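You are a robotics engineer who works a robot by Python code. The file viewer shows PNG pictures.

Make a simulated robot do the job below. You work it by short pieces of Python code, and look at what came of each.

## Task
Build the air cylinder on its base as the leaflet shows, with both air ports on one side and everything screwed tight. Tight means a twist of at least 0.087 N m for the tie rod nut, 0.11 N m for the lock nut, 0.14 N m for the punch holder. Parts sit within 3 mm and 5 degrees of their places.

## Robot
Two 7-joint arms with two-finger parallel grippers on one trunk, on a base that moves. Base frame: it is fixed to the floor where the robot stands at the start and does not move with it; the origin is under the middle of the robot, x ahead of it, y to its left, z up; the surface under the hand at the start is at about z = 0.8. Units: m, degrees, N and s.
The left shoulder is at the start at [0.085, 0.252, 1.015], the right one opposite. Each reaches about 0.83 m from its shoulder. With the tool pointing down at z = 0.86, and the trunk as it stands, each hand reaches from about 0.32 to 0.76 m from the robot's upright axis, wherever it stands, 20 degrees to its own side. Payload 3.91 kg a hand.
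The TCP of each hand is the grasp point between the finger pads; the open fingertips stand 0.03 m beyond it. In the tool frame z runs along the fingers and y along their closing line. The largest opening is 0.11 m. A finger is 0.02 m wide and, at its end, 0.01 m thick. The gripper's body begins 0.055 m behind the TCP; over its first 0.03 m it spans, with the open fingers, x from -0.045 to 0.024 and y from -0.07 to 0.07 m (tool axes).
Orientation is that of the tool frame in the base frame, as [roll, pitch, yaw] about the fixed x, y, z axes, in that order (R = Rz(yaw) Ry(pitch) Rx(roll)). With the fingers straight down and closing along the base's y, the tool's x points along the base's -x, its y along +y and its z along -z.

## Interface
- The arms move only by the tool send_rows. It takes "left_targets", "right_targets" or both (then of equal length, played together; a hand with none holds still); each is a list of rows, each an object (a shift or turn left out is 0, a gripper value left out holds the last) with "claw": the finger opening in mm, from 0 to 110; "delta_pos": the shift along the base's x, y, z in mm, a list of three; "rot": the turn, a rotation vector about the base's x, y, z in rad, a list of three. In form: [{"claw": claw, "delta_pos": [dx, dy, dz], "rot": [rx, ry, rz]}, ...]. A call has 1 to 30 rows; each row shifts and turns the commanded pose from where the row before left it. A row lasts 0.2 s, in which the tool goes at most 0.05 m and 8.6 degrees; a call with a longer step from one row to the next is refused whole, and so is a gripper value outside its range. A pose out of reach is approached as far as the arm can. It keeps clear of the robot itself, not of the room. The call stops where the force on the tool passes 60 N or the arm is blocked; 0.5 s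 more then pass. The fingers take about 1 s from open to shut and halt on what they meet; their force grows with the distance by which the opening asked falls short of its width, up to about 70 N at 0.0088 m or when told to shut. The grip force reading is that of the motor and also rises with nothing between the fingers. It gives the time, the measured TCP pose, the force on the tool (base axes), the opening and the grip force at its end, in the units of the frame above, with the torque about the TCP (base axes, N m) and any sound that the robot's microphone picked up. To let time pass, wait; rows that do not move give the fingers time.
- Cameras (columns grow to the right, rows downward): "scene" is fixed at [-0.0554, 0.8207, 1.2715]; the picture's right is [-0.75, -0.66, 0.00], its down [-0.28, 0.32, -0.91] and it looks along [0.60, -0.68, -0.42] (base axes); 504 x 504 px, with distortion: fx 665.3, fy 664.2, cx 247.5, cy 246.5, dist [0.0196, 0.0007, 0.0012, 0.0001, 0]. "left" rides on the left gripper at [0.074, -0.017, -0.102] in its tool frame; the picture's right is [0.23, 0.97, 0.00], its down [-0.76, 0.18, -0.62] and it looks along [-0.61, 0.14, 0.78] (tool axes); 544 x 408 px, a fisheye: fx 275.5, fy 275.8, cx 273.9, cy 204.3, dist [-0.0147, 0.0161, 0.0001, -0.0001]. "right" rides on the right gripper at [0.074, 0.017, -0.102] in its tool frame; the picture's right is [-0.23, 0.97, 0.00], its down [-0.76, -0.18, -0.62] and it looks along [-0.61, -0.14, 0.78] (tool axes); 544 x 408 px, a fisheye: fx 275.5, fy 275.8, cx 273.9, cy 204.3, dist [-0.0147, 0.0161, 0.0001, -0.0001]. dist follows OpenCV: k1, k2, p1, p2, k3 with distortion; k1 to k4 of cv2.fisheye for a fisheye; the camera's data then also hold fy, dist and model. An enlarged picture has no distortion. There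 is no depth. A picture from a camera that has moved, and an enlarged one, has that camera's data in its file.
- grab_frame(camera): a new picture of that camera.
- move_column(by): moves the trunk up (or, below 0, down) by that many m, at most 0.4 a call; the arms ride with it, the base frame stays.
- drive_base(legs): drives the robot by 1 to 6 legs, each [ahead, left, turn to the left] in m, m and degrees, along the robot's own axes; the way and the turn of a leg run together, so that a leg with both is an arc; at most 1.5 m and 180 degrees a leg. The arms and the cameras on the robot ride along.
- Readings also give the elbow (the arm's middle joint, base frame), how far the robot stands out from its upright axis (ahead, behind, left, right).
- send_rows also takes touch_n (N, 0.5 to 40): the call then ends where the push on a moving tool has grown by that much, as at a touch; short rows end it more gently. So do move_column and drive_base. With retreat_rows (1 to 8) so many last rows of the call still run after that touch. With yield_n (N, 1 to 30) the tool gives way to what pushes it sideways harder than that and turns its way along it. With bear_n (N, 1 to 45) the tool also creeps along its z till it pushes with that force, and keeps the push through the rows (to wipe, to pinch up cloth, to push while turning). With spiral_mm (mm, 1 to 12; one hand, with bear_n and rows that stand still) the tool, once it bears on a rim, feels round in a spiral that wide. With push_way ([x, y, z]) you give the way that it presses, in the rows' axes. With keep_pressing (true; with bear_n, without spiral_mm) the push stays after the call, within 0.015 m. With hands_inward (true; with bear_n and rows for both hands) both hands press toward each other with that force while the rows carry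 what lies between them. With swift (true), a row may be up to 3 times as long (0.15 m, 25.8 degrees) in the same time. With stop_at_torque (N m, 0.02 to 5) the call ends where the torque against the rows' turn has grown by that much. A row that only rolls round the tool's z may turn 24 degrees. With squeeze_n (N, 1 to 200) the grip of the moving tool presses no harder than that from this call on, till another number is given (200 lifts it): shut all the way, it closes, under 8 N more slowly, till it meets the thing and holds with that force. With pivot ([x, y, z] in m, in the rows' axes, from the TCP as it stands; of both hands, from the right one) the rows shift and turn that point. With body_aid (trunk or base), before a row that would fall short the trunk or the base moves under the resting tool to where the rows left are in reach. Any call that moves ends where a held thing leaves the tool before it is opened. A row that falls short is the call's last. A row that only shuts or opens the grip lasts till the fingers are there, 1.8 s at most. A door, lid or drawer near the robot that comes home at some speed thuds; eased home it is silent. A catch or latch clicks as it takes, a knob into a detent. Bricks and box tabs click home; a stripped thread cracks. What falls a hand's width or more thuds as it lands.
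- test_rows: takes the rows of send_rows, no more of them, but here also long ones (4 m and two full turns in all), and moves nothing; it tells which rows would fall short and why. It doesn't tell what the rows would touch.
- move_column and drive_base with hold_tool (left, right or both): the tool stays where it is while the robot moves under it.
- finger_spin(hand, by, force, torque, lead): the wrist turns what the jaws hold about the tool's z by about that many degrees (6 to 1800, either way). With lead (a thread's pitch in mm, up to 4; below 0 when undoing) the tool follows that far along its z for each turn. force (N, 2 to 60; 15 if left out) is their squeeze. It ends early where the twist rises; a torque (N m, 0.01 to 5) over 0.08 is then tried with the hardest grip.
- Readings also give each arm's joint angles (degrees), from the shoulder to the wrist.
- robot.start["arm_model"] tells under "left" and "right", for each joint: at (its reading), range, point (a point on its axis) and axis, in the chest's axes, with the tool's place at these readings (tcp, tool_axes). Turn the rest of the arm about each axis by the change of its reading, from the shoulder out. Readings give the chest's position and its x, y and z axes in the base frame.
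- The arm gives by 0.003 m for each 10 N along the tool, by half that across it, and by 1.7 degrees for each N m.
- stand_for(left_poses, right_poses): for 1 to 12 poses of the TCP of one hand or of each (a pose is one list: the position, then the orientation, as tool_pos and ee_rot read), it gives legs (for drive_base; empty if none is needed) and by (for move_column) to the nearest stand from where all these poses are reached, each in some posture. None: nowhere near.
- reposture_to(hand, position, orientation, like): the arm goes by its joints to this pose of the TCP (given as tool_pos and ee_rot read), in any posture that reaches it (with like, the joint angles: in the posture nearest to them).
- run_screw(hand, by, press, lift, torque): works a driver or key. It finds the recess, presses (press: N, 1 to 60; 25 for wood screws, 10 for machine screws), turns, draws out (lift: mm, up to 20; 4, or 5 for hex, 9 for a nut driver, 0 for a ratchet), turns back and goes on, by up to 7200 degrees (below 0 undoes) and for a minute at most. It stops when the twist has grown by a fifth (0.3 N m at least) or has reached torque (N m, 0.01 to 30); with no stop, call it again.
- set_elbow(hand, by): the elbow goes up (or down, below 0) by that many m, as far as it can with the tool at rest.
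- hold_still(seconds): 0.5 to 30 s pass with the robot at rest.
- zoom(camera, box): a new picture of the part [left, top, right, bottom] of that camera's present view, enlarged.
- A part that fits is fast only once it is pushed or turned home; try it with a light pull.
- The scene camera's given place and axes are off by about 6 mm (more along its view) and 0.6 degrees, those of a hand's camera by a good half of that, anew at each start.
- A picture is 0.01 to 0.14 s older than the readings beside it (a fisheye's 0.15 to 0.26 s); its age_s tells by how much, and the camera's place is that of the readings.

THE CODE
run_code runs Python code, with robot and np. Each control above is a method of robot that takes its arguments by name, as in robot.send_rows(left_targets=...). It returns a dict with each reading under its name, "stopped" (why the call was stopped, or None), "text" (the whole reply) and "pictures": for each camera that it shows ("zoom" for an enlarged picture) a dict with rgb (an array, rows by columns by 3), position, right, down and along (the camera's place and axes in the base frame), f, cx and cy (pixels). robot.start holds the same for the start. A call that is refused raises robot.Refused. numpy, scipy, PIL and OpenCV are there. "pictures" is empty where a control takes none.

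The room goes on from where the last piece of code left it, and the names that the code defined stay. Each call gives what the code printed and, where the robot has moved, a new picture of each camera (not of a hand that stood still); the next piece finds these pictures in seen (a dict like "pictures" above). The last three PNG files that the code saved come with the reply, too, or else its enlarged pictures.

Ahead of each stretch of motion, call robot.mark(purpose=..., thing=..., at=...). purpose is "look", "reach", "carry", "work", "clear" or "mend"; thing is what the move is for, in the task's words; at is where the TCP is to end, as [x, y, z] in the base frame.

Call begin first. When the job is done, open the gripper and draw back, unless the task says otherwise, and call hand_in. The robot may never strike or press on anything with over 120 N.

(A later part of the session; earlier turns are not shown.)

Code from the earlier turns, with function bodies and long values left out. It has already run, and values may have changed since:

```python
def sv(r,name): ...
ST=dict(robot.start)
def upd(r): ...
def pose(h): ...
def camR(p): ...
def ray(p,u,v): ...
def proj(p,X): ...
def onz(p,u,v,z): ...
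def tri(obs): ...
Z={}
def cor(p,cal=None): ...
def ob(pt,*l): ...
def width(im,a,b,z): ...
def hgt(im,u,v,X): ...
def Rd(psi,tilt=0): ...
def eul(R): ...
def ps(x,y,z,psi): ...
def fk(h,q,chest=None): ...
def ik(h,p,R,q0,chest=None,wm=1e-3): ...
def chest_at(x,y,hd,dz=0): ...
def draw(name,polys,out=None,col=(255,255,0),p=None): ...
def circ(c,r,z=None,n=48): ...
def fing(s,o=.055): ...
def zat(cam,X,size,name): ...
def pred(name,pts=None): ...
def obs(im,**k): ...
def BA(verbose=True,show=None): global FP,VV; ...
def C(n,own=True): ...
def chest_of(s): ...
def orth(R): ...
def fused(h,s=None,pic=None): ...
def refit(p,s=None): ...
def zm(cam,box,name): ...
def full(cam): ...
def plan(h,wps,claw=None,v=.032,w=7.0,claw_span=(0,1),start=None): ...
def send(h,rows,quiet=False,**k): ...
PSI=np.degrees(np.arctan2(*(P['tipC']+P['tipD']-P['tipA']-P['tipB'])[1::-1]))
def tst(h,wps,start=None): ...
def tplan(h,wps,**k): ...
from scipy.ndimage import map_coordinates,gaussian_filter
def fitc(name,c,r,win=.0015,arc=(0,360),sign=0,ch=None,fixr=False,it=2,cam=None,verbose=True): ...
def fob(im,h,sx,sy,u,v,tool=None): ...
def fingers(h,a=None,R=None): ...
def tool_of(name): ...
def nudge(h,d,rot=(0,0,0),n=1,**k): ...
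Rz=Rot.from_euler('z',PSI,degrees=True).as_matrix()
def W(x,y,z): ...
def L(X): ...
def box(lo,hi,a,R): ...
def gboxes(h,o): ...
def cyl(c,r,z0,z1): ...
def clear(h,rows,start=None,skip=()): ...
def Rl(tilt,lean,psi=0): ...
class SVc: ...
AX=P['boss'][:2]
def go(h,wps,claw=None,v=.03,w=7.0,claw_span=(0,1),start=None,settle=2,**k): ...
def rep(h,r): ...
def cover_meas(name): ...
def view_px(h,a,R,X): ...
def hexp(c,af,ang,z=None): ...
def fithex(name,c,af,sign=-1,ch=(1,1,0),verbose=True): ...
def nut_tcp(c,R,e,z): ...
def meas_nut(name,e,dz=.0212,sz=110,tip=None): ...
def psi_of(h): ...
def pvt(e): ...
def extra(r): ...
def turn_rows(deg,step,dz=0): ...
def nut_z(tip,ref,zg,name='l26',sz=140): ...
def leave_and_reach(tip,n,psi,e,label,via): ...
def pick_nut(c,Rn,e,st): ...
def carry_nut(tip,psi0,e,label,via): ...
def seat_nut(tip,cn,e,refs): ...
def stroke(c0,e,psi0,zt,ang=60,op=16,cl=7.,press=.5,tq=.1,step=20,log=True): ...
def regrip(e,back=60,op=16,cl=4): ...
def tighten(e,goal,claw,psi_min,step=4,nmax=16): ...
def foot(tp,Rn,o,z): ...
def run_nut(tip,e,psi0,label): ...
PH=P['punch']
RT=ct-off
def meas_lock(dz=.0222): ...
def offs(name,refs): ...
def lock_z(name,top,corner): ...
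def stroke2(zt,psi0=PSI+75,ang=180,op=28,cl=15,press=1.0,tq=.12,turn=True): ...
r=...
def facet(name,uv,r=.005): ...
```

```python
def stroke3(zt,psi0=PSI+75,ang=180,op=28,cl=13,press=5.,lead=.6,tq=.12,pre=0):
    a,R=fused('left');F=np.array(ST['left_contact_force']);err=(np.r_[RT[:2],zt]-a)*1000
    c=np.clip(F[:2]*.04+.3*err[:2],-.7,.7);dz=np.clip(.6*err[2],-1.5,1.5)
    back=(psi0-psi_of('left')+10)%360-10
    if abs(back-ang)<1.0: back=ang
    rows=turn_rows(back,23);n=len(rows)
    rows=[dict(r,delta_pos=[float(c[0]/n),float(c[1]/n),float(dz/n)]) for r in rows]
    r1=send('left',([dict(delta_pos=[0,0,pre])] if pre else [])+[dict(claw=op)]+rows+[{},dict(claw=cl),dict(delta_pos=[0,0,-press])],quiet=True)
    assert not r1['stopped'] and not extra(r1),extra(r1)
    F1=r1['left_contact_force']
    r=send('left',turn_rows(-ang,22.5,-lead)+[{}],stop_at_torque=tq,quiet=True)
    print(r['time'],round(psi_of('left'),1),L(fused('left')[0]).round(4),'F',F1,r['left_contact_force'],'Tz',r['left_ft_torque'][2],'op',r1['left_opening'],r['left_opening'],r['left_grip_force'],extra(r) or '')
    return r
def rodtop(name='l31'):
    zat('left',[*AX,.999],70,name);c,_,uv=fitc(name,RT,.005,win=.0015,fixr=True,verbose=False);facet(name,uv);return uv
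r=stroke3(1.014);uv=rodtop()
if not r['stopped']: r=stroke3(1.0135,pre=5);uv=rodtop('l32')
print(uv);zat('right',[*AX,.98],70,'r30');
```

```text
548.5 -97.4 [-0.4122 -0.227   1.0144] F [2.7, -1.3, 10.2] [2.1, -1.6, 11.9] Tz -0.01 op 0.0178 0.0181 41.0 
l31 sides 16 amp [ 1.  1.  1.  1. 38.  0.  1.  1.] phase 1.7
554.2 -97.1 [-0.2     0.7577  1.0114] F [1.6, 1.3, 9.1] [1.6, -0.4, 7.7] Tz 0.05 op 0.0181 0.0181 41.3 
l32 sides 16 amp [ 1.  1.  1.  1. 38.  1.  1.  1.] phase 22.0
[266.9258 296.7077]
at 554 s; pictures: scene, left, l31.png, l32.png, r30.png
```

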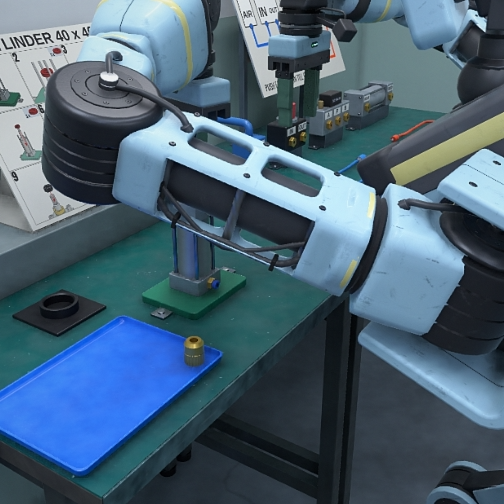

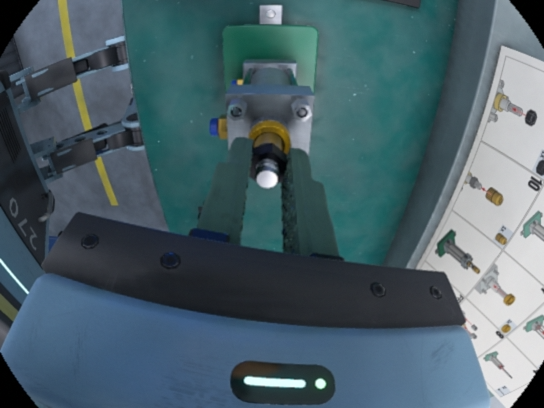

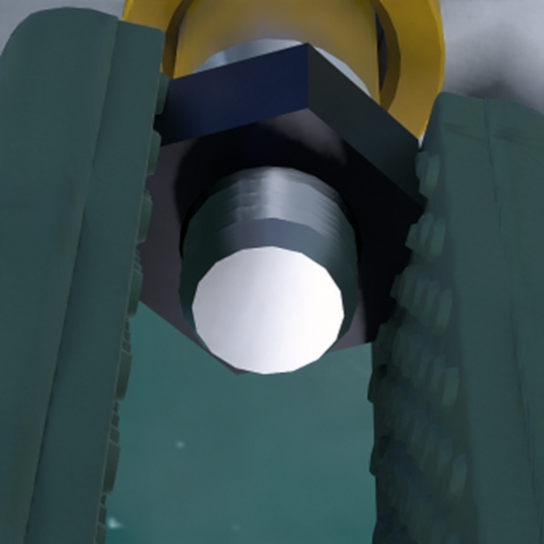

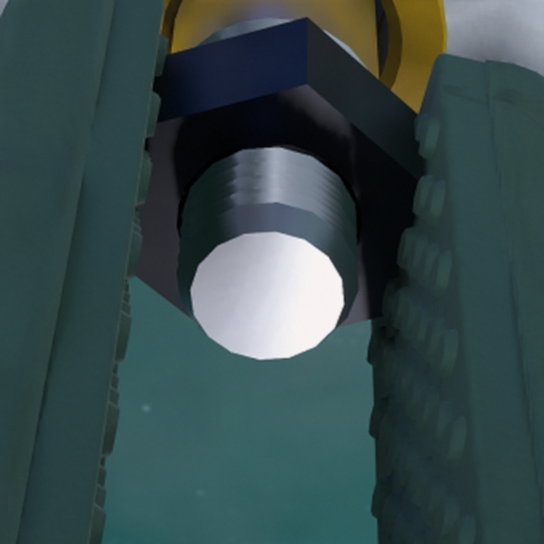

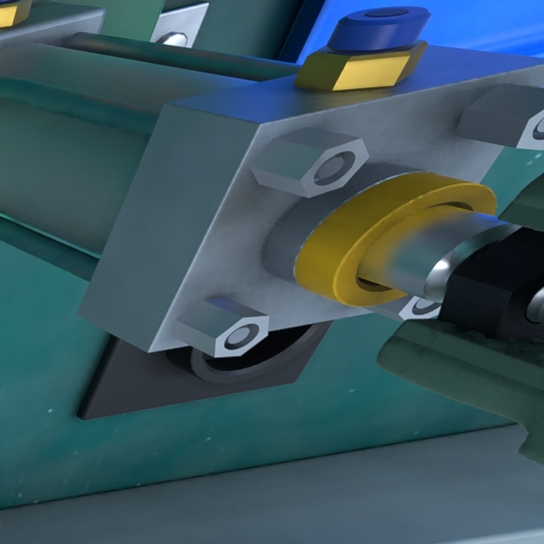

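```python
print(lock_z('l31',(268,310),(308,109)),lock_z('l32',(267,296.7),(307,85)))
for zt in(1.0125,1.012):
    r=stroke3(zt,pre=5,press=6,lead=.8);uv=rodtop('l32')
    if r['stopped'] or r['left_ft_torque'][2]>.09: break
print(uv);zat('right',[*AX,.98],70,'r30');
```

```text
0.9944 0.9933
559.8 -97.1 [-0.2898 -0.0715  1.0119] F [0.1, 1.0, 12.7] [1.6, 1.3, 12.2] Tz 0.03 op 0.0181 0.0181 40.7 
l32 sides 16 amp [ 0.  1.  0.  1. 38.  1.  1.  2.] phase 22.4
565.5 -97.1 [-0.5211  0.8422  1.0093] F [-0.1, 1.2, 12.7] [-0.9, 0.3, 8.6] Tz 0.0 op 0.0181 0.0181 41.8 
l32 sides 16 amp [ 0.  0.  2.  0. 36.  1.  2.  1.] phase 17.0
[265.5644 304.271 ]
at 566 s; pictures: scene, l32.png, r30.png
```

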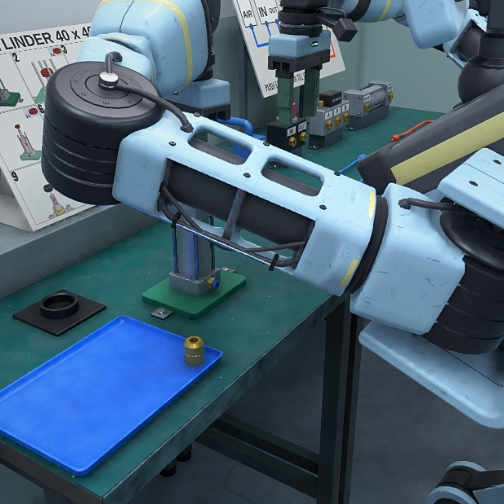

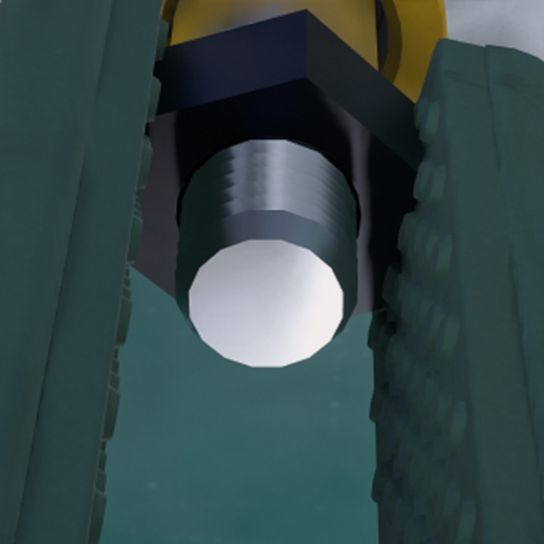

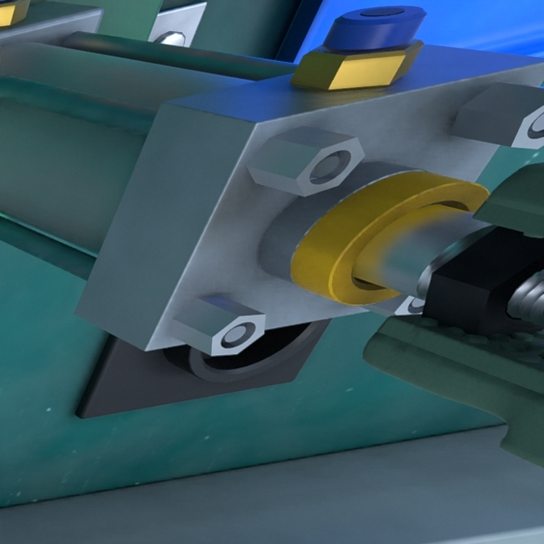

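```python
print(lock_z('l32',(265.6,304.3),(306,77)))
r=stroke3(1.0115,pre=6,press=6,lead=.9);uv=rodtop('l32');print(uv)
zat('right',[*AX,.98],70,'r30');
```

```text
0.9915
571.2 -97.4 [-0.4242  0.3596  1.0101] F [0.2, -0.4, 11.3] [0.7, 0.1, 10.1] Tz 0.05 op 0.0181 0.0181 41.5 
l32 sides 16 amp [ 2.  1.  1.  1. 37.  0.  2.  0.] phase 19.1
[265.0472 309.6161]
at 571 s; pictures: scene, l32.png, r30.png
```

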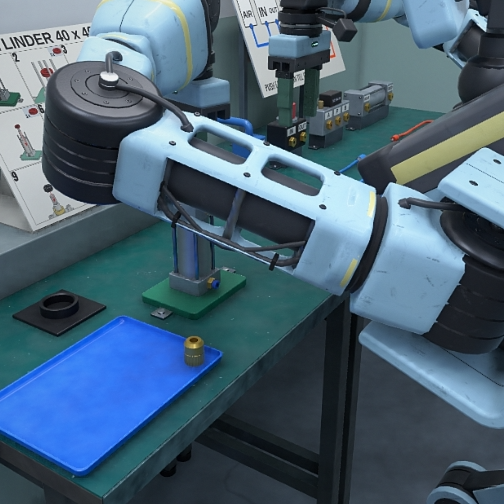

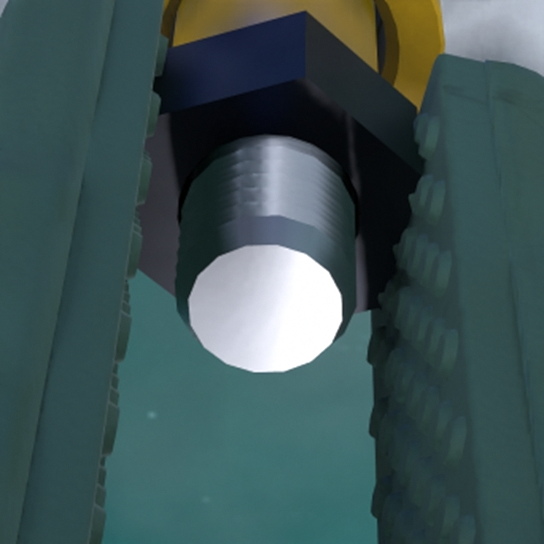

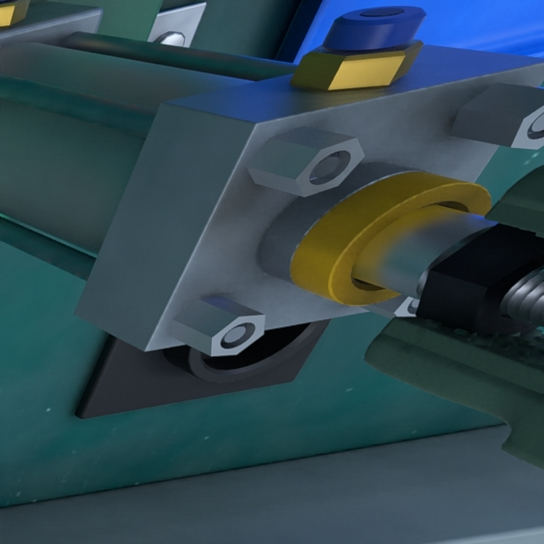

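```python
print(lock_z('l32',(265,309.6),(304,79)))
send('left',[dict(delta_pos=[0,0,6]),dict(claw=28)]+turn_rows(180,22.5,1.0)+[{},dict(claw=0),dict(delta_pos=[0,0,-6.5]),dict(delta_pos=[0,0,-6.5]),{}])
rodtop('l32')
for i in range(5):
    r=send('left',turn_rows(-14,7,-.1)+[{}]);uv=rodtop('l32')
    if r['stopped'] or r['left_ft_torque'][2]>.24 or fused('left')[0][2]<1.002: break
print(uv)
```

```text
0.991
l t 575.4 stop None p [0.5645 0.2168 1.0116] loc [-0.8  0.5] tilt/psi [-0.5  0.2 82.5] F [2.9, 0.7, 24.5] T [0.05, 0.08, -0.02] open 0.0178 grip 70.0 q [155.7, 25.7, -98.4, 93.6, 117.5, -93.3, 142.4]
l32 sides 16 amp [ 3.  3.  5.  2. 36.  4.  1.  3.] phase 21.7
l t 576.2 stop None p [0.5645 0.2166 1.0114] loc [-0.8  0.3] tilt/psi [-0.4  0.1 68.8] F [1.5, 1.6, 23.0] T [0.14, 0.01, 0.02] open 0.0178 grip 69.9 q [153.9, 25.8, -96.0, 93.5, 116.1, -94.8, 129.4]
l32 sides 16 amp [ 5.  4.  3.  4. 36.  2.  1.  2.] phase 17.8
l t 576.9 stop None p [0.5644 0.2166 1.0115] loc [-0.9  0.3] tilt/psi [-0.5 -0.1 54.7] F [2.6, 2.4, 24.1] T [0.12, -0.04, 0.04] open 0.0178 grip 70.4 q [152.2, 26.0, -93.6, 93.6, 114.7, -96.3, 116.1]
l32 sides 16 amp [ 6.  7.  8.  3. 39.  5.  5.  5.] phase 18.0
l t 577.6 stop None p [0.5642 0.2166 1.0114] loc [-1.1  0.3] tilt/psi [-0.4 -0.2 40.7] F [1.4, 1.9, 25.2] T [0.12, -0.03, 0.03] open 0.0178 grip 70.5 q [151.6, 26.0, -92.8, 93.6, 114.2, -96.9, 102.4]
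l32 sides 16 amp [ 2.  1.  1.  2. 37.  3.  2.  0.] phase 17.2
l t 578.3 stop None p [0.5646 0.2167 1.0113] loc [-0.6  0.4] tilt/psi [-0.2 -0.2 26.8] F [-0.1, 0.3, 24.4] T [0.11, 0.03, 0.07] open 0.0178 grip 70.2 q [149.9, 26.0, -90.6, 93.4, 112.9, -98.5, 88.9]
l32 sides 16 amp [10.  9.  7.  5. 36.  5.  2.  2.] phase 16.5
l t 579.0 stop None p [0.5649 0.2159 1.0107] loc [-0.5 -0.5] tilt/psi [-0.1 -0.4 12.6] F [-0.8, 1.3, 23.4] T [0.01, 0.14, 0.04] open 0.0178 grip 70.3 q [149.4, 25.9, -89.9, 93.5, 112.4, -99.0, 75.1]
l32 sides 16 amp [ 3.  2.  2.  2. 37.  2.  1.  2.] phase 16.7
[263.459  296.5809]
at 579 s; pictures: scene, left, l32.png
```

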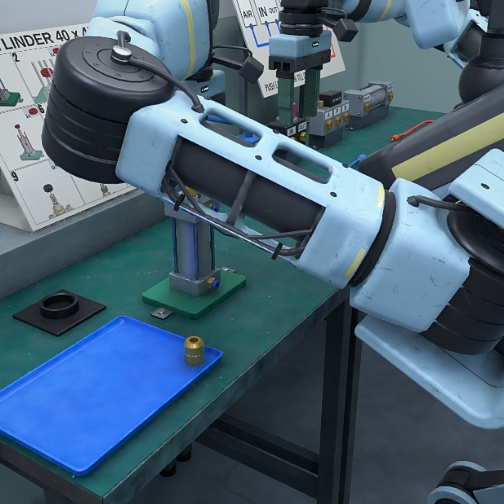

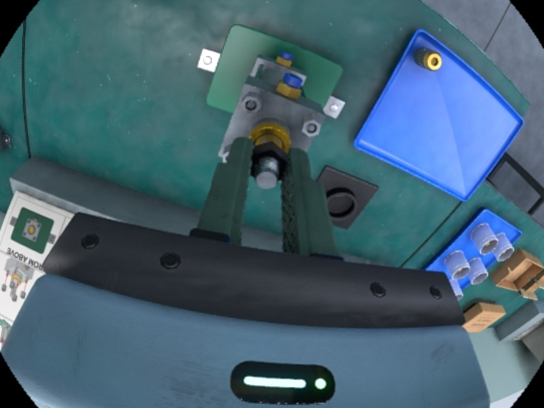

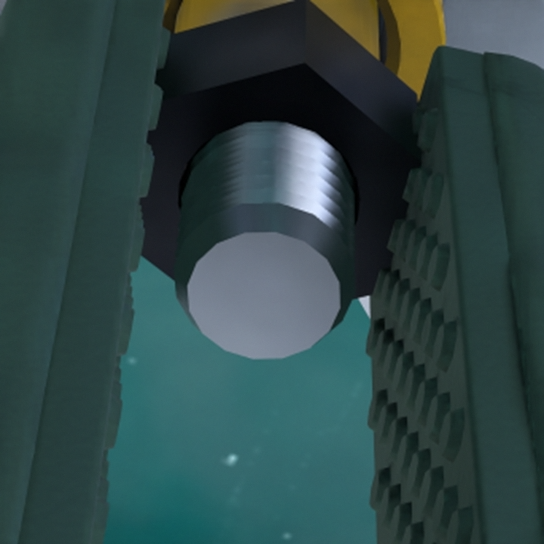

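```python
for i in range(8):
    r=send('left',turn_rows(-14,7,-4 if i==0 else -.1)+[{}]);uv=rodtop('l32')
    if r['stopped'] or r['left_ft_torque'][2]>.22 or fused('left')[0][2]<1.002: break
print(uv)
```

```text
l t 579.8 stop None p [0.5648 0.2163 1.0108] loc [-0.6 -0.1] tilt/psi [-0.1 -0.7 -1. ] F [1.8, 3.3, 33.8] T [0.15, 0.01, 0.02] open 0.0178 grip 69.6 q [147.9, 26.1, -87.8, 93.8, 111.0, -100.1, 62.1]
l32 sides 16 amp [ 1.  2.  1.  2. 36.  0.  1.  2.] phase 19.7
l t 580.6 stop None p [0.5647 0.2153 1.0102] loc [-0.8 -1. ] tilt/psi [  0.2  -0.7 -15.2] F [2.2, 3.4, 33.0] T [0.02, -0.05, 0.03] open 0.0178 grip 69.8 q [146.4, 26.0, -85.8, 93.8, 109.8, -101.5, 48.4]
l32 sides 16 amp [ 1.  1.  0.  1. 38.  1.  0.  1.] phase 16.3
l t 581.3 stop None p [0.5647 0.2155 1.01  ] loc [-0.7 -0.8] tilt/psi [  0.2  -1.  -29.1] F [3.2, 4.6, 33.8] T [0.11, 0.01, 0.02] open 0.0178 grip 70.2 q [145.8, 26.2, -84.9, 94.0, 109.3, -101.7, 34.7]
l32 sides 16 amp [ 1.  3.  1.  1. 36.  1.  2.  2.] phase 15.9
l t 582.0 stop None p [0.5646 0.2154 1.0099] loc [-0.8 -0.9] tilt/psi [  0.7  -0.8 -43.3] F [2.9, 3.2, 32.6] T [-0.07, 0.02, 0.04] open 0.0178 grip 69.6 q [144.5, 25.9, -83.1, 94.1, 108.0, -103.2, 21.1]
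l32 sides 16 amp [ 1.  2.  2.  1. 38.  1.  2.  1.] phase 15.3
l t 582.7 stop None p [0.5648 0.2154 1.0098] loc [-0.7 -0.9] tilt/psi [  0.7  -0.7 -57.2] F [1.3, 2.7, 34.9] T [-0.03, -0.06, 0.03] open 0.0178 grip 70.0 q [144.0, 25.9, -82.5, 94.0, 107.8, -103.5, 7.3]
l32 sides 16 amp [ 1.  1.  1.  1. 36.  2.  1.  1.] phase 15.5
l t 583.4 stop None p [0.5648 0.2155 1.0099] loc [-0.6 -0.8] tilt/psi [  0.8  -0.6 -70.9] F [0.8, 3.2, 31.7] T [-0.01, -0.06, 0.1] open 0.0178 grip 70.2 q [142.7, 25.8, -80.7, 94.0, 106.8, -104.7, -6.1]
l32 sides 16 amp [ 2.  1.  1.  0. 38.  1.  2.  1.] phase 17.0
l t 584.2 stop None p [0.5643 0.2162 1.0101] loc [-1.1 -0. ] tilt/psi [  1.   -0.4 -84.9] F [1.6, 1.4, 34.0] T [0.09, 0.03, 0.14] open 0.0178 grip 69.7 q [144.5, 26.2, -83.6, 94.3, 108.2, -102.5, -20.7]
l32 sides 16 amp [ 1.  1.  1.  1. 38.  0.  1.  0.] phase 15.6
l t 585.1 stop None p [0.5644 0.2165 1.0102] loc [-0.9  0.2] tilt/psi [  1.   -0.2 -98.7] F [2.8, 2.3, 35.0] T [0.18, 0.07, 0.19] open 0.0178 grip 70.3 q [143.1, 26.1, -81.7, 94.2, 107.2, -103.8, -34.1]
l32 sides 16 amp [ 1.  1.  1.  1. 37.  1.  1.  1.] phase 7.1
[259.2573 305.6465]
at 585 s; pictures: scene, left, l32.png
```

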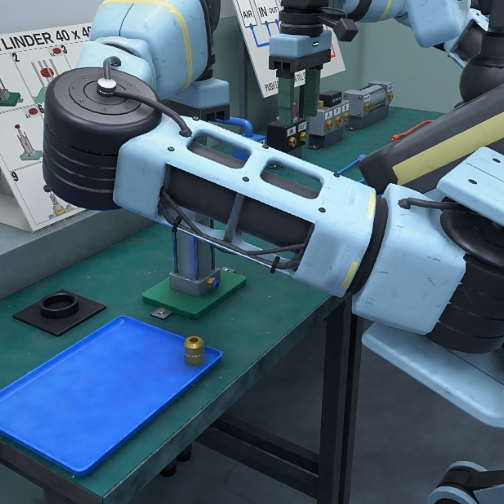

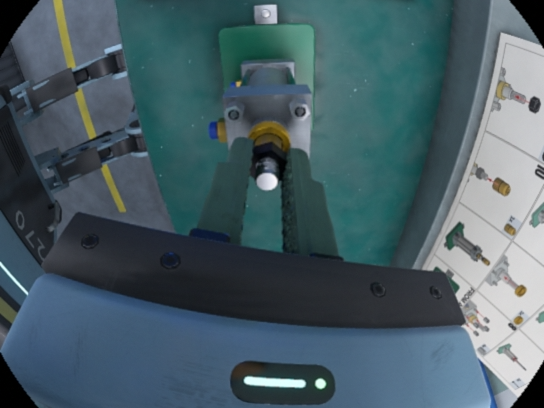

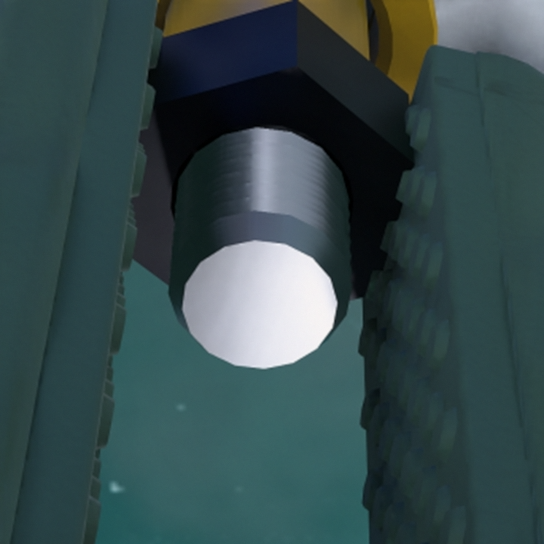

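```python
for i in range(4):
    r=send('left',([dict(delta_pos=[0,0,-4.2])] if i==0 else [])+turn_rows(-6,3,-.05)+[{}]);uv=rodtop('l32')
    if r['stopped'] or r['left_ft_torque'][2]>.27 or fused('left')[0][2]<1.004: break
```

```text
l t 586.0 stop None p [0.565  0.216  1.0085] loc [-0.4 -0.4] tilt/psi [   1.1   -0.1 -104.7] F [2.6, 2.1, 38.5] T [0.07, 0.04, 0.24] open 0.0178 grip 69.9 q [142.3, 26.0, -80.9, 94.3, 106.6, -104.2, -39.9]
l32 sides 16 amp [ 5.  8.  9.  9. 44.  5.  2.  1.] phase 1.6
l t 587.0 stop None p [0.5653 0.2163 1.0083] loc [-0.1 -0.1] tilt/psi [   1.     0.1 -110.8] F [2.8, 1.8, 38.8] T [0.12, 0.06, 0.12] open 0.0178 grip 69.8 q [142.2, 25.9, -81.1, 94.3, 106.5, -104.2, -46.0]
l32 sides 16 amp [15.  5.  9.  8. 32.  9.  5.  3.] phase 17.5
l t 587.6 stop None p [0.5653 0.2166 1.0081] loc [-0.   0.2] tilt/psi [   1.1    0.1 -116.5] F [2.6, 2.9, 40.1] T [0.06, 0.09, 0.17] open 0.0178 grip 70.1 q [141.6, 26.0, -80.3, 94.4, 106.1, -104.6, -51.6]
l32 sides 16 amp [10.  6.  7.  9. 33.  2.  3.  5.] phase 11.6
l t 588.3 stop None p [0.5647 0.2161 1.0078] loc [-0.6 -0.2] tilt/psi [   1.2    0.1 -122.6] F [2.5, 3.3, 38.2] T [0.1, 0.04, 0.2] open 0.0178 grip 70.1 q [143.6, 26.2, -82.3, 94.3, 107.6, -103.1, -58.1]
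l32 sides 16 amp [ 7.  4.  2.  5. 37.  6.  3.  2.] phase 5.4
at 588 s; pictures: scene, left, l32.png
```

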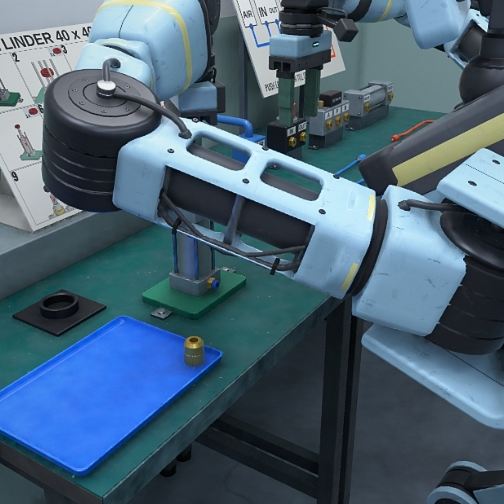

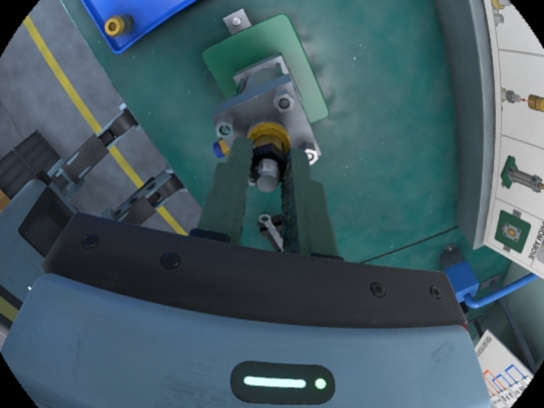

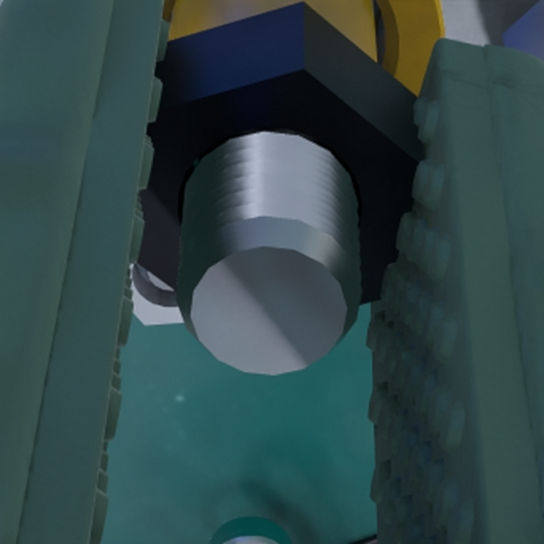

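```python
yv=Rd(-130)[:,1];yv=yv*(-1 if yv[:2]@np.array(ST['left_contact_force'][:2])>0 else 1);side=yv*1.8;print(side)
for i in range(3):
    r=send('left',([dict(delta_pos=[float(x) for x in side])] if i==0 else [])+turn_rows(-7,3.5,-.05)+[{}]);uv=rodtop('l32')
    if r['stopped'] or r['left_ft_torque'][2]>.27 or fused('left')[0][2]<1.004: break
```

```text
[ 1.3789 -1.157   0.    ]
l t 589.3 stop None p [0.5644 0.2159 1.0064] loc [-1.  -0.4] tilt/psi [   1.     0.5 -129.8] F [-0.8, 3.2, 39.0] T [0.17, 0.09, 0.2] open 0.0178 grip 69.9 q [142.9, 25.9, -81.6, 94.2, 106.9, -103.9, -65.1]
l32 sides 16 amp [ 5.  9. 12.  2. 33.  5. 10.  6.] phase 20.1
l t 590.0 stop None p [0.5648 0.2159 1.0067] loc [-0.5 -0.4] tilt/psi [   0.9    0.6 -136.7] F [-0.1, 4.7, 38.9] T [0.21, 0.2, 0.23] open 0.0178 grip 70.5 q [142.3, 25.7, -80.7, 94.0, 106.4, -104.6, -71.9]
l32 sides 16 amp [ 7.  7.  8.  3. 34.  5. 16.  6.] phase 13.7
l t 590.6 stop None p [0.5646 0.216  1.0064] loc [-0.7 -0.3] tilt/psi [   0.9    0.7 -143.5] F [0.7, 3.5, 39.8] T [0.19, 0.13, 0.23] open 0.0178 grip 70.2 q [141.6, 25.8, -79.8, 94.3, 105.8, -105.0, -78.5]
l32 sides 16 amp [ 8.  1.  6.  4. 33.  3.  6.  4.] phase 7.2
at 591 s; pictures: scene, left, l32.png
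```

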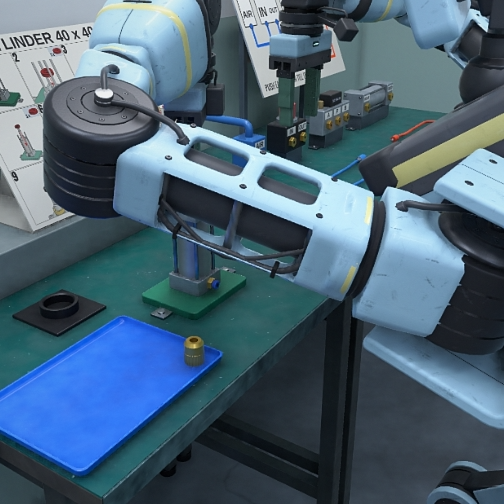

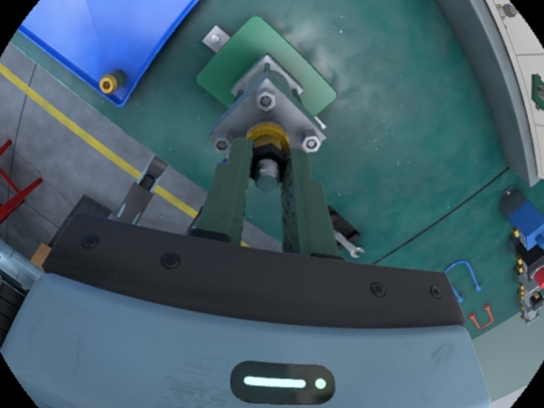

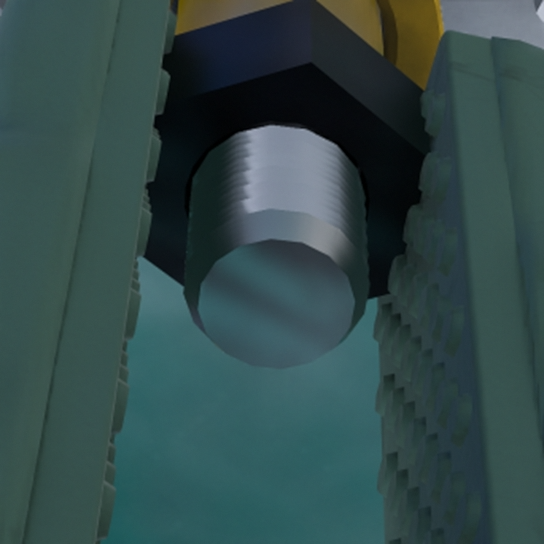

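```python
robot.mark(purpose='clear',thing='lock nut',at=[*RT[:2],1.045])
send('left',[dict(delta_pos=[float(-side[0]/2),float(-side[1]/2),6.5])]*2+[dict(claw=36)])
a,R=fused('left');Rn=Rd(-30);tp=np.r_[PH[:2],.8425]
wps=[(np.r_[a[:2],1.044],Rd(-135)),(W(-40,60,1.02),Rd(-95)),(tp+[0,0,.085],Rd(-45)),(tp+[0,0,.034],Rn)]
print(clear('left',plan('left',wps,w=8.3),skip=('piston',)))
robot.mark(purpose='reach',thing='punch holder',at=list(tp))
go('left',wps,v=.028,w=8.3)
zat('left',PH,100,'l33');c,r_,uv=fitc('l33',PH,.005,win=.002);fitc('l33',c,.0087,win=.001);draw('l33',[circ(c,r_)])
zat('scene',[*AX,.975],84,'s33');zat('right',[*AX,.98],70,'r30');
```

```text
l t 591.6 stop None p [0.5641 0.2168 1.0012] loc [-1.1  0.6] tilt/psi [   0.6    0.2 -144.4] F [0.3, 1.3, 0.2] T [0.0, -0.01, 0.01] open 0.0359 grip 0.0 q [144.5, 26.5, -84.5, 95.1, 108.6, -101.6, -79.9]
{'tipA': (9.6, 'fing', 0), 'tipB': (18.1, 'fing', 0), 'tipC': (19.4, 'fing', 0), 'tipD': (10.2, 'fing', 0), 'gland': (7.9, 'fing', 0), 'cover': (23.4, 'fing', 0), 'punch': (13.7, 'fing', 16)}
l t 595.5 stop None p [0.4396 0.3447 0.8752] loc [-108.1  143.5] tilt/psi [ -0.3  -0.  -30.1] F [0.17, -0.56, 0.06] T [0.01, -0.02, -0.01] open 0.0359 grip 0.0 q [147.2, 59.3, -103.4, 132.7, 102.3, -86.6, 34.8]
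l33 circle [0.4394 0.3445 0.8339] D 10.32 inl 120 / 120 px [270.1 293. ]
l33 circle [0.4394 0.3445 0.8339] D 18.07 inl 120 / 120 px [270.1 293.1]
at 596 s; pictures: scene, left, l33.png, s33.png, r30.png
```

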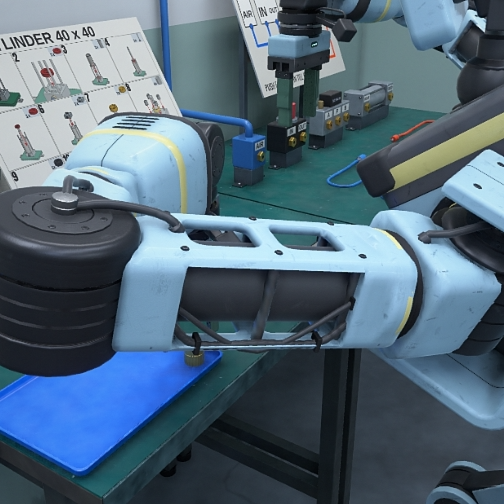

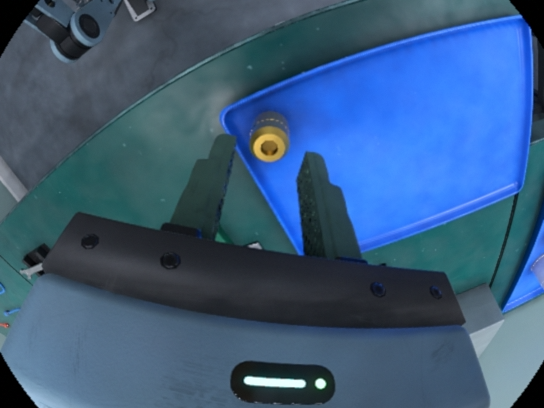

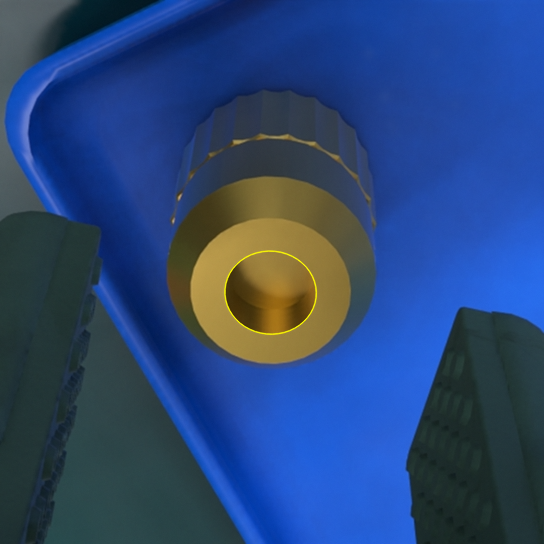

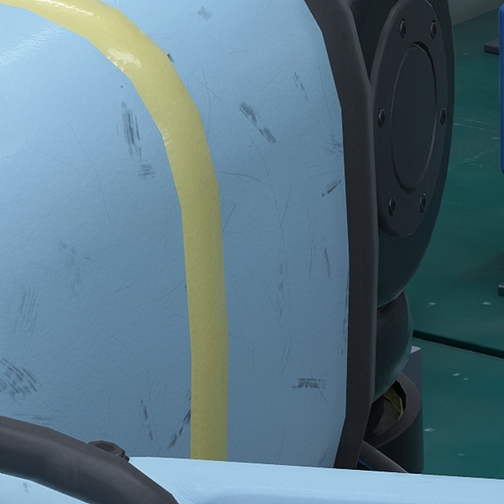

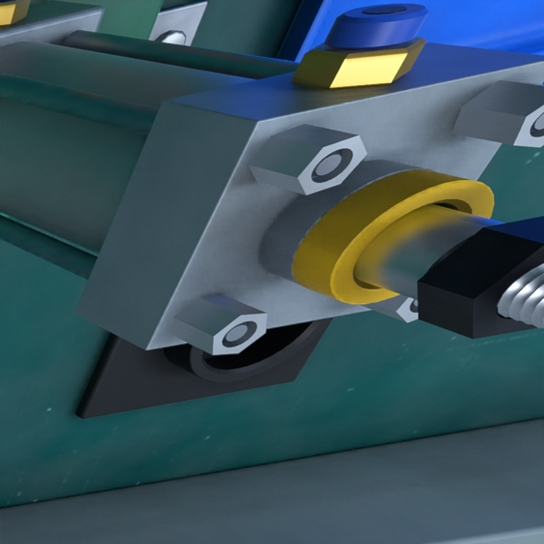

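```python
go('left',[([*c[:2],.8428],Rn)],v=.02,start=Z['l33']['tool'],settle=1,quiet=True)
send('left',[dict(claw=20)])
a,R=fused('left');Ra=Rd(PSI+75);dzp=a[2]-PH[2]
robot.mark(purpose='carry',thing='punch holder',at=[*RT[:2],1.036])
go('left',[(a+[0.002,0,.035],Rd(-22)),(W(-60,85,1.0),Rd(35)),(W(-14,20,1.055),Rd(72)),([*RT[:2],1.049],Ra)],v=.028,w=8.3)
def meas_punch():
    a,R=fused('left');zat('left',a+R@[0,0,.035],170,'l34');a,R=Z['l34']['tool']
    cn,_,_=fitc('l34',a+R@[0,0,dzp],.00516,win=.0015);cn,_,_=fitc('l34',cn,.009,win=.0008);print('in tool',1000*R.T@(cn-a),L(cn));pred('l34',['tipA','tipB','tipC','tipD'])
    draw('l34',[circ(cn,.009),circ(cn+R[:,2]*.0305,.0125),circ(RT,.013,.9665)]);return cn
cn=meas_punch();zat('scene',[*AX,1.0],84,'s33');draw('s33',[circ(RT,.005)])
```

```text
l t 597.4 stop None p [0.4399 0.3459 0.8426] loc [-107.6  144.6] tilt/psi [ -0.3  -0.  -30. ] F [0.2, 0.17, 0.23] T [-0.01, -0.04, 0.03] open 0.0241 grip 29.4 q [143.0, 59.7, -105.4, 133.4, 96.8, -83.8, 35.2]
l t 601.2 stop None p [0.5643 0.2166 1.0494] loc [-1.   0.4] tilt/psi [ 0.3 -0.1 82.4] F [0.22, 0.09, -0.95] T [-0.01, -0.03, 0.0] open 0.0241 grip 29.0 q [159.8, 23.9, -98.5, 88.5, 121.6, -97.1, 139.6]
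l34 circle [0.5648 0.2162 1.0406] D 10.27 inl 118 / 120 px [268.4 366.4]
l34 circle [0.5648 0.2162 1.0406] D 18.08 inl 117 / 120 px [268.2 366.5]
in tool [ 0.0755 -0.2273  8.7395] [-0.5578 -0.143   1.0406]
l34 {'tipA': (347.3, 255.1), 'tipB': (349.9, 105.6), 'tipC': (204.0, 259.0), 'tipD': (188.9, 111.3)}
at 601 s; pictures: scene, left, l34.png, s33.png
```

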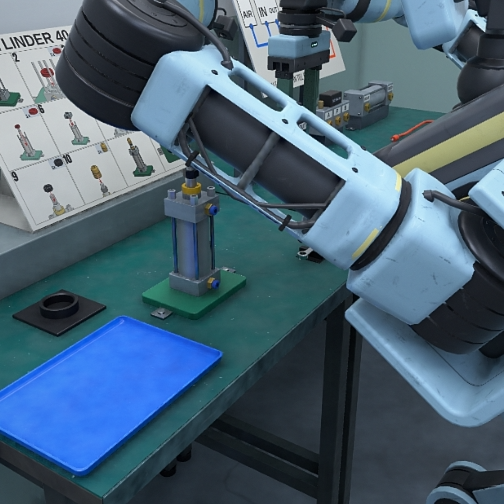

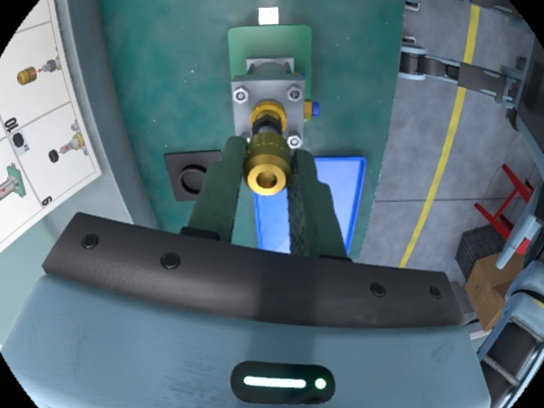

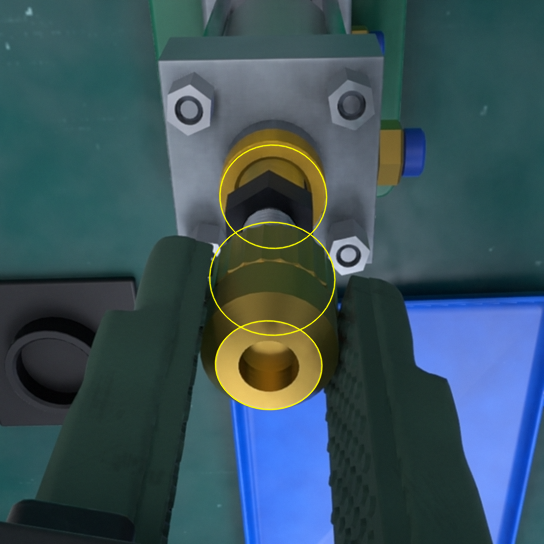

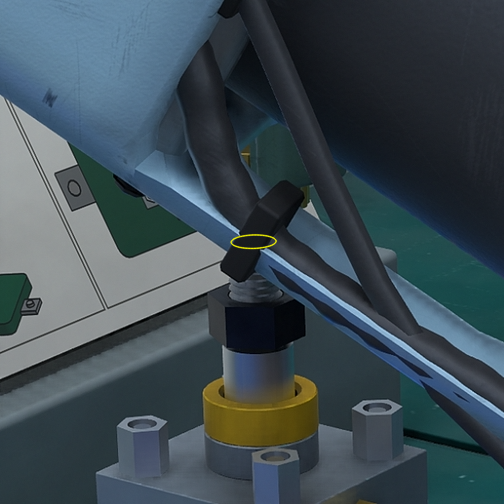

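```python
rows=[dict(delta_pos=list(Rz@[.8,.4,-3.5]),rot=[float(np.radians(-.25)),0,0])]+[dict(delta_pos=[0,0,-1.5])]*13
r=send('left',rows,touch_n=5)
cn=meas_punch();zat('scene',[*AX,1.0],84,'s33');
```

```text
l t 604.1 stop stopped in row 12 (left hand): the force on the tool changed by as much as was asked; the commanded pose now lies on the row's line, as far along as the tool got p [0.5648 0.2154 1.0353] loc [-0.7 -0.9] tilt/psi [ 0.2 -0.  82.3] F [-1.0, -0.8, 0.2] T [0.04, -0.01, -0.02] open 0.0241 grip 29.8 q [158.6, 24.4, -98.7, 90.3, 120.4, -95.7, 140.4]
   >> stopped in row 12 (left hand): the force on the tool changed by as much as was asked; the commanded pose now lies on the row's line, as far along as the tool got
l34 circle [0.5649 0.2155 1.0264] D 10.27 inl 118 / 120 px [272.3 370.1]
l34 circle [0.5649 0.2156 1.0264] D 18.1 inl 114 / 120 px [272.2 370.3]
in tool [ 0.0498 -0.1482  8.7399] [-0.5522 -0.7709  1.0264]
l34 {'tipA': (354.7, 286.5), 'tipB': (357.7, 131.9), 'tipC': (203.8, 290.6), 'tipD': (187.2, 138.0)}
at 604 s; pictures: scene, left, l34.png, s33.png
```

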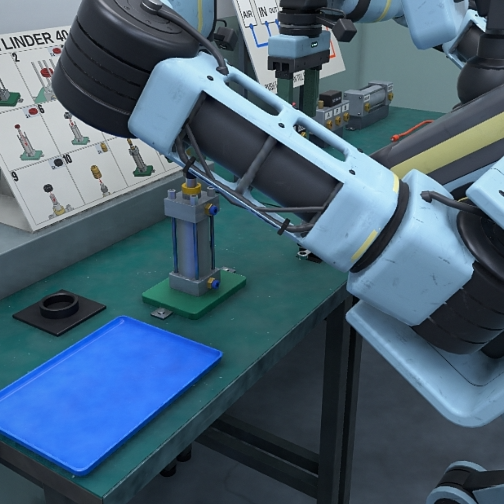

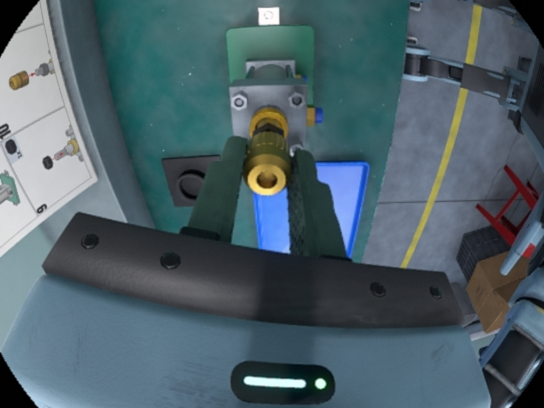

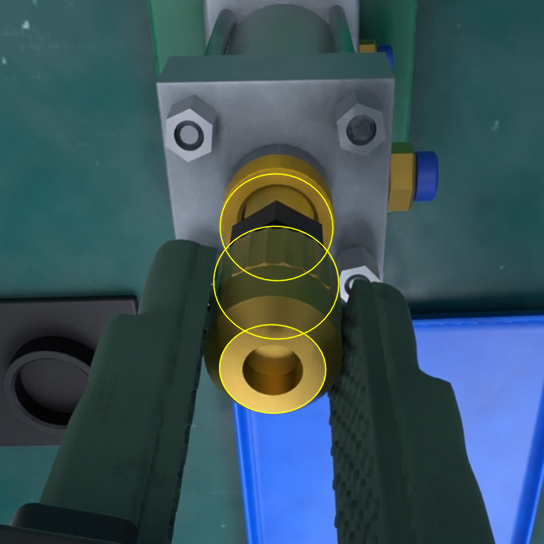

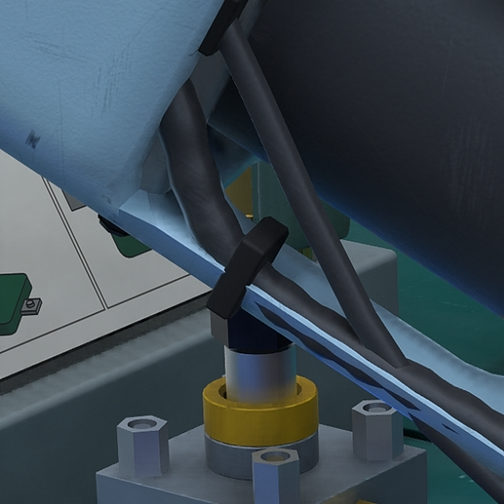

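```python
robot.mark(purpose='work',thing='punch holder',at=[*RT[:2],1.026])
RT=np.r_[W(-.4,0,0)[:2],1.0022]
print(robot.test_rows(left_targets=turn_rows(-220,8,-1.5))['text'])
zat('right',[*AX,.98],70,'r35a')
r=send('left',[dict(delta_pos=[0,0,0],claw=18),dict(delta_pos=[0,0,-6])],quiet=True)
r=send('left',turn_rows(-220,22.5,-1.1)+[{}],stop_at_torque=.13)
zat('right',[*AX,.98],70,'r35b')
if not r['stopped']:
    r=stroke3(1.031,ang=220,op=33,cl=18,pre=6,press=6,lead=1.1,tq=.13)
zat('right',[*AX,.98],70,'r35c');
```

```text
every row is in reach
l t 607.5 stop None p [0.565  0.2163 1.0334] loc [-0.3 -0.1] tilt/psi [   0.5    0.1 -137.3] F [0.8, 0.0, 12.9] T [0.05, 0.08, 0.01] open 0.024 grip 41.0 q [147.3, 25.1, -83.4, 91.1, 110.9, -104.6, -74.2]
613.8 -137.5 [-0.9196  0.6757  1.0312] F [0.9, 1.6, 10.8] [-0.1, -0.7, 13.1] Tz 0.03 op 0.0236 0.0236 42.3
at 614 s; pictures: scene, left, r35a.png, r35b.png, r35c.png
```

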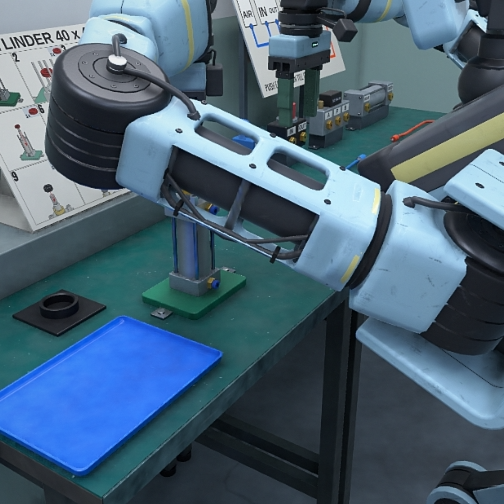

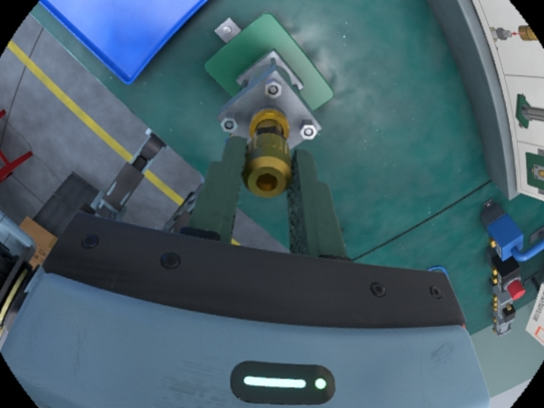

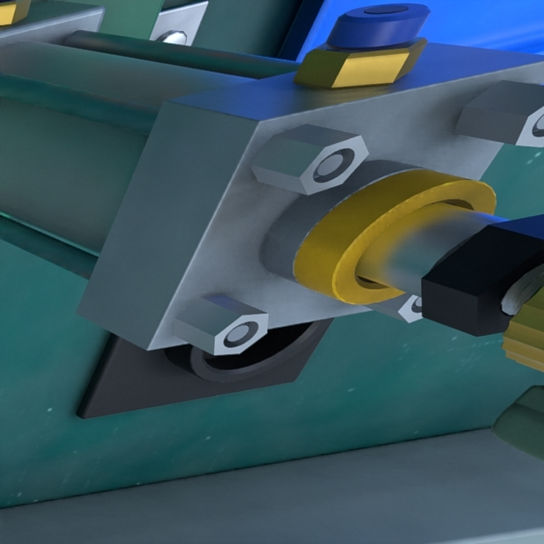

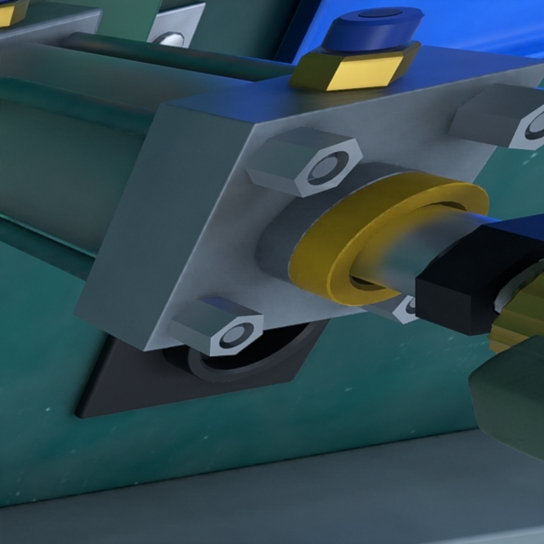

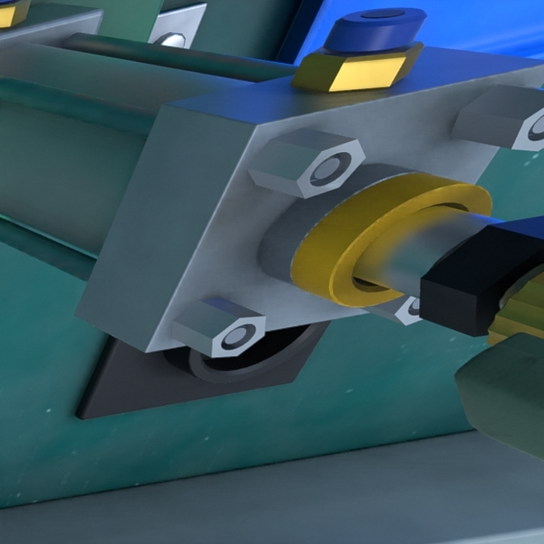

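```python
for i,zt in enumerate((1.0295,1.0285,1.0275,1.027)):
    r=stroke3(zt,ang=220,op=33,cl=18,pre=6,press=6,lead=1.1,tq=.13)
    if i>0: zat('right',[*AX,.98],70,'r35'+'abc'[i-1])
    if r['stopped'] or r['left_ft_torque'][2]>.11: break
```

```text
620.2 -137.3 [-0.6126  0.8224  1.0293] F [2.1, -0.2, 11.2] [2.2, -0.6, 12.3] Tz 0.03 op 0.0236 0.0236 41.9 
626.8 -137.6 [0.3266 1.1568 1.029 ] F [0.4, 0.8, 13.2] [0.8, 0.2, 11.7] Tz 0.0 op 0.0239 0.0239 41.9 
633.2 -137.4 [-0.4949  0.626   1.0267] F [3.3, 0.8, 13.1] [1.4, -0.7, 9.2] Tz 0.02 op 0.0234 0.0234 39.5 
639.6 -137.4 [0.1259 0.916  1.0262] F [1.4, 0.2, 12.8] [-0.2, 0.0, 11.3] Tz 0.01 op 0.0233 0.0233 39.4
at 640 s; pictures: scene, left, r35a.png, r35b.png, r35c.png
```

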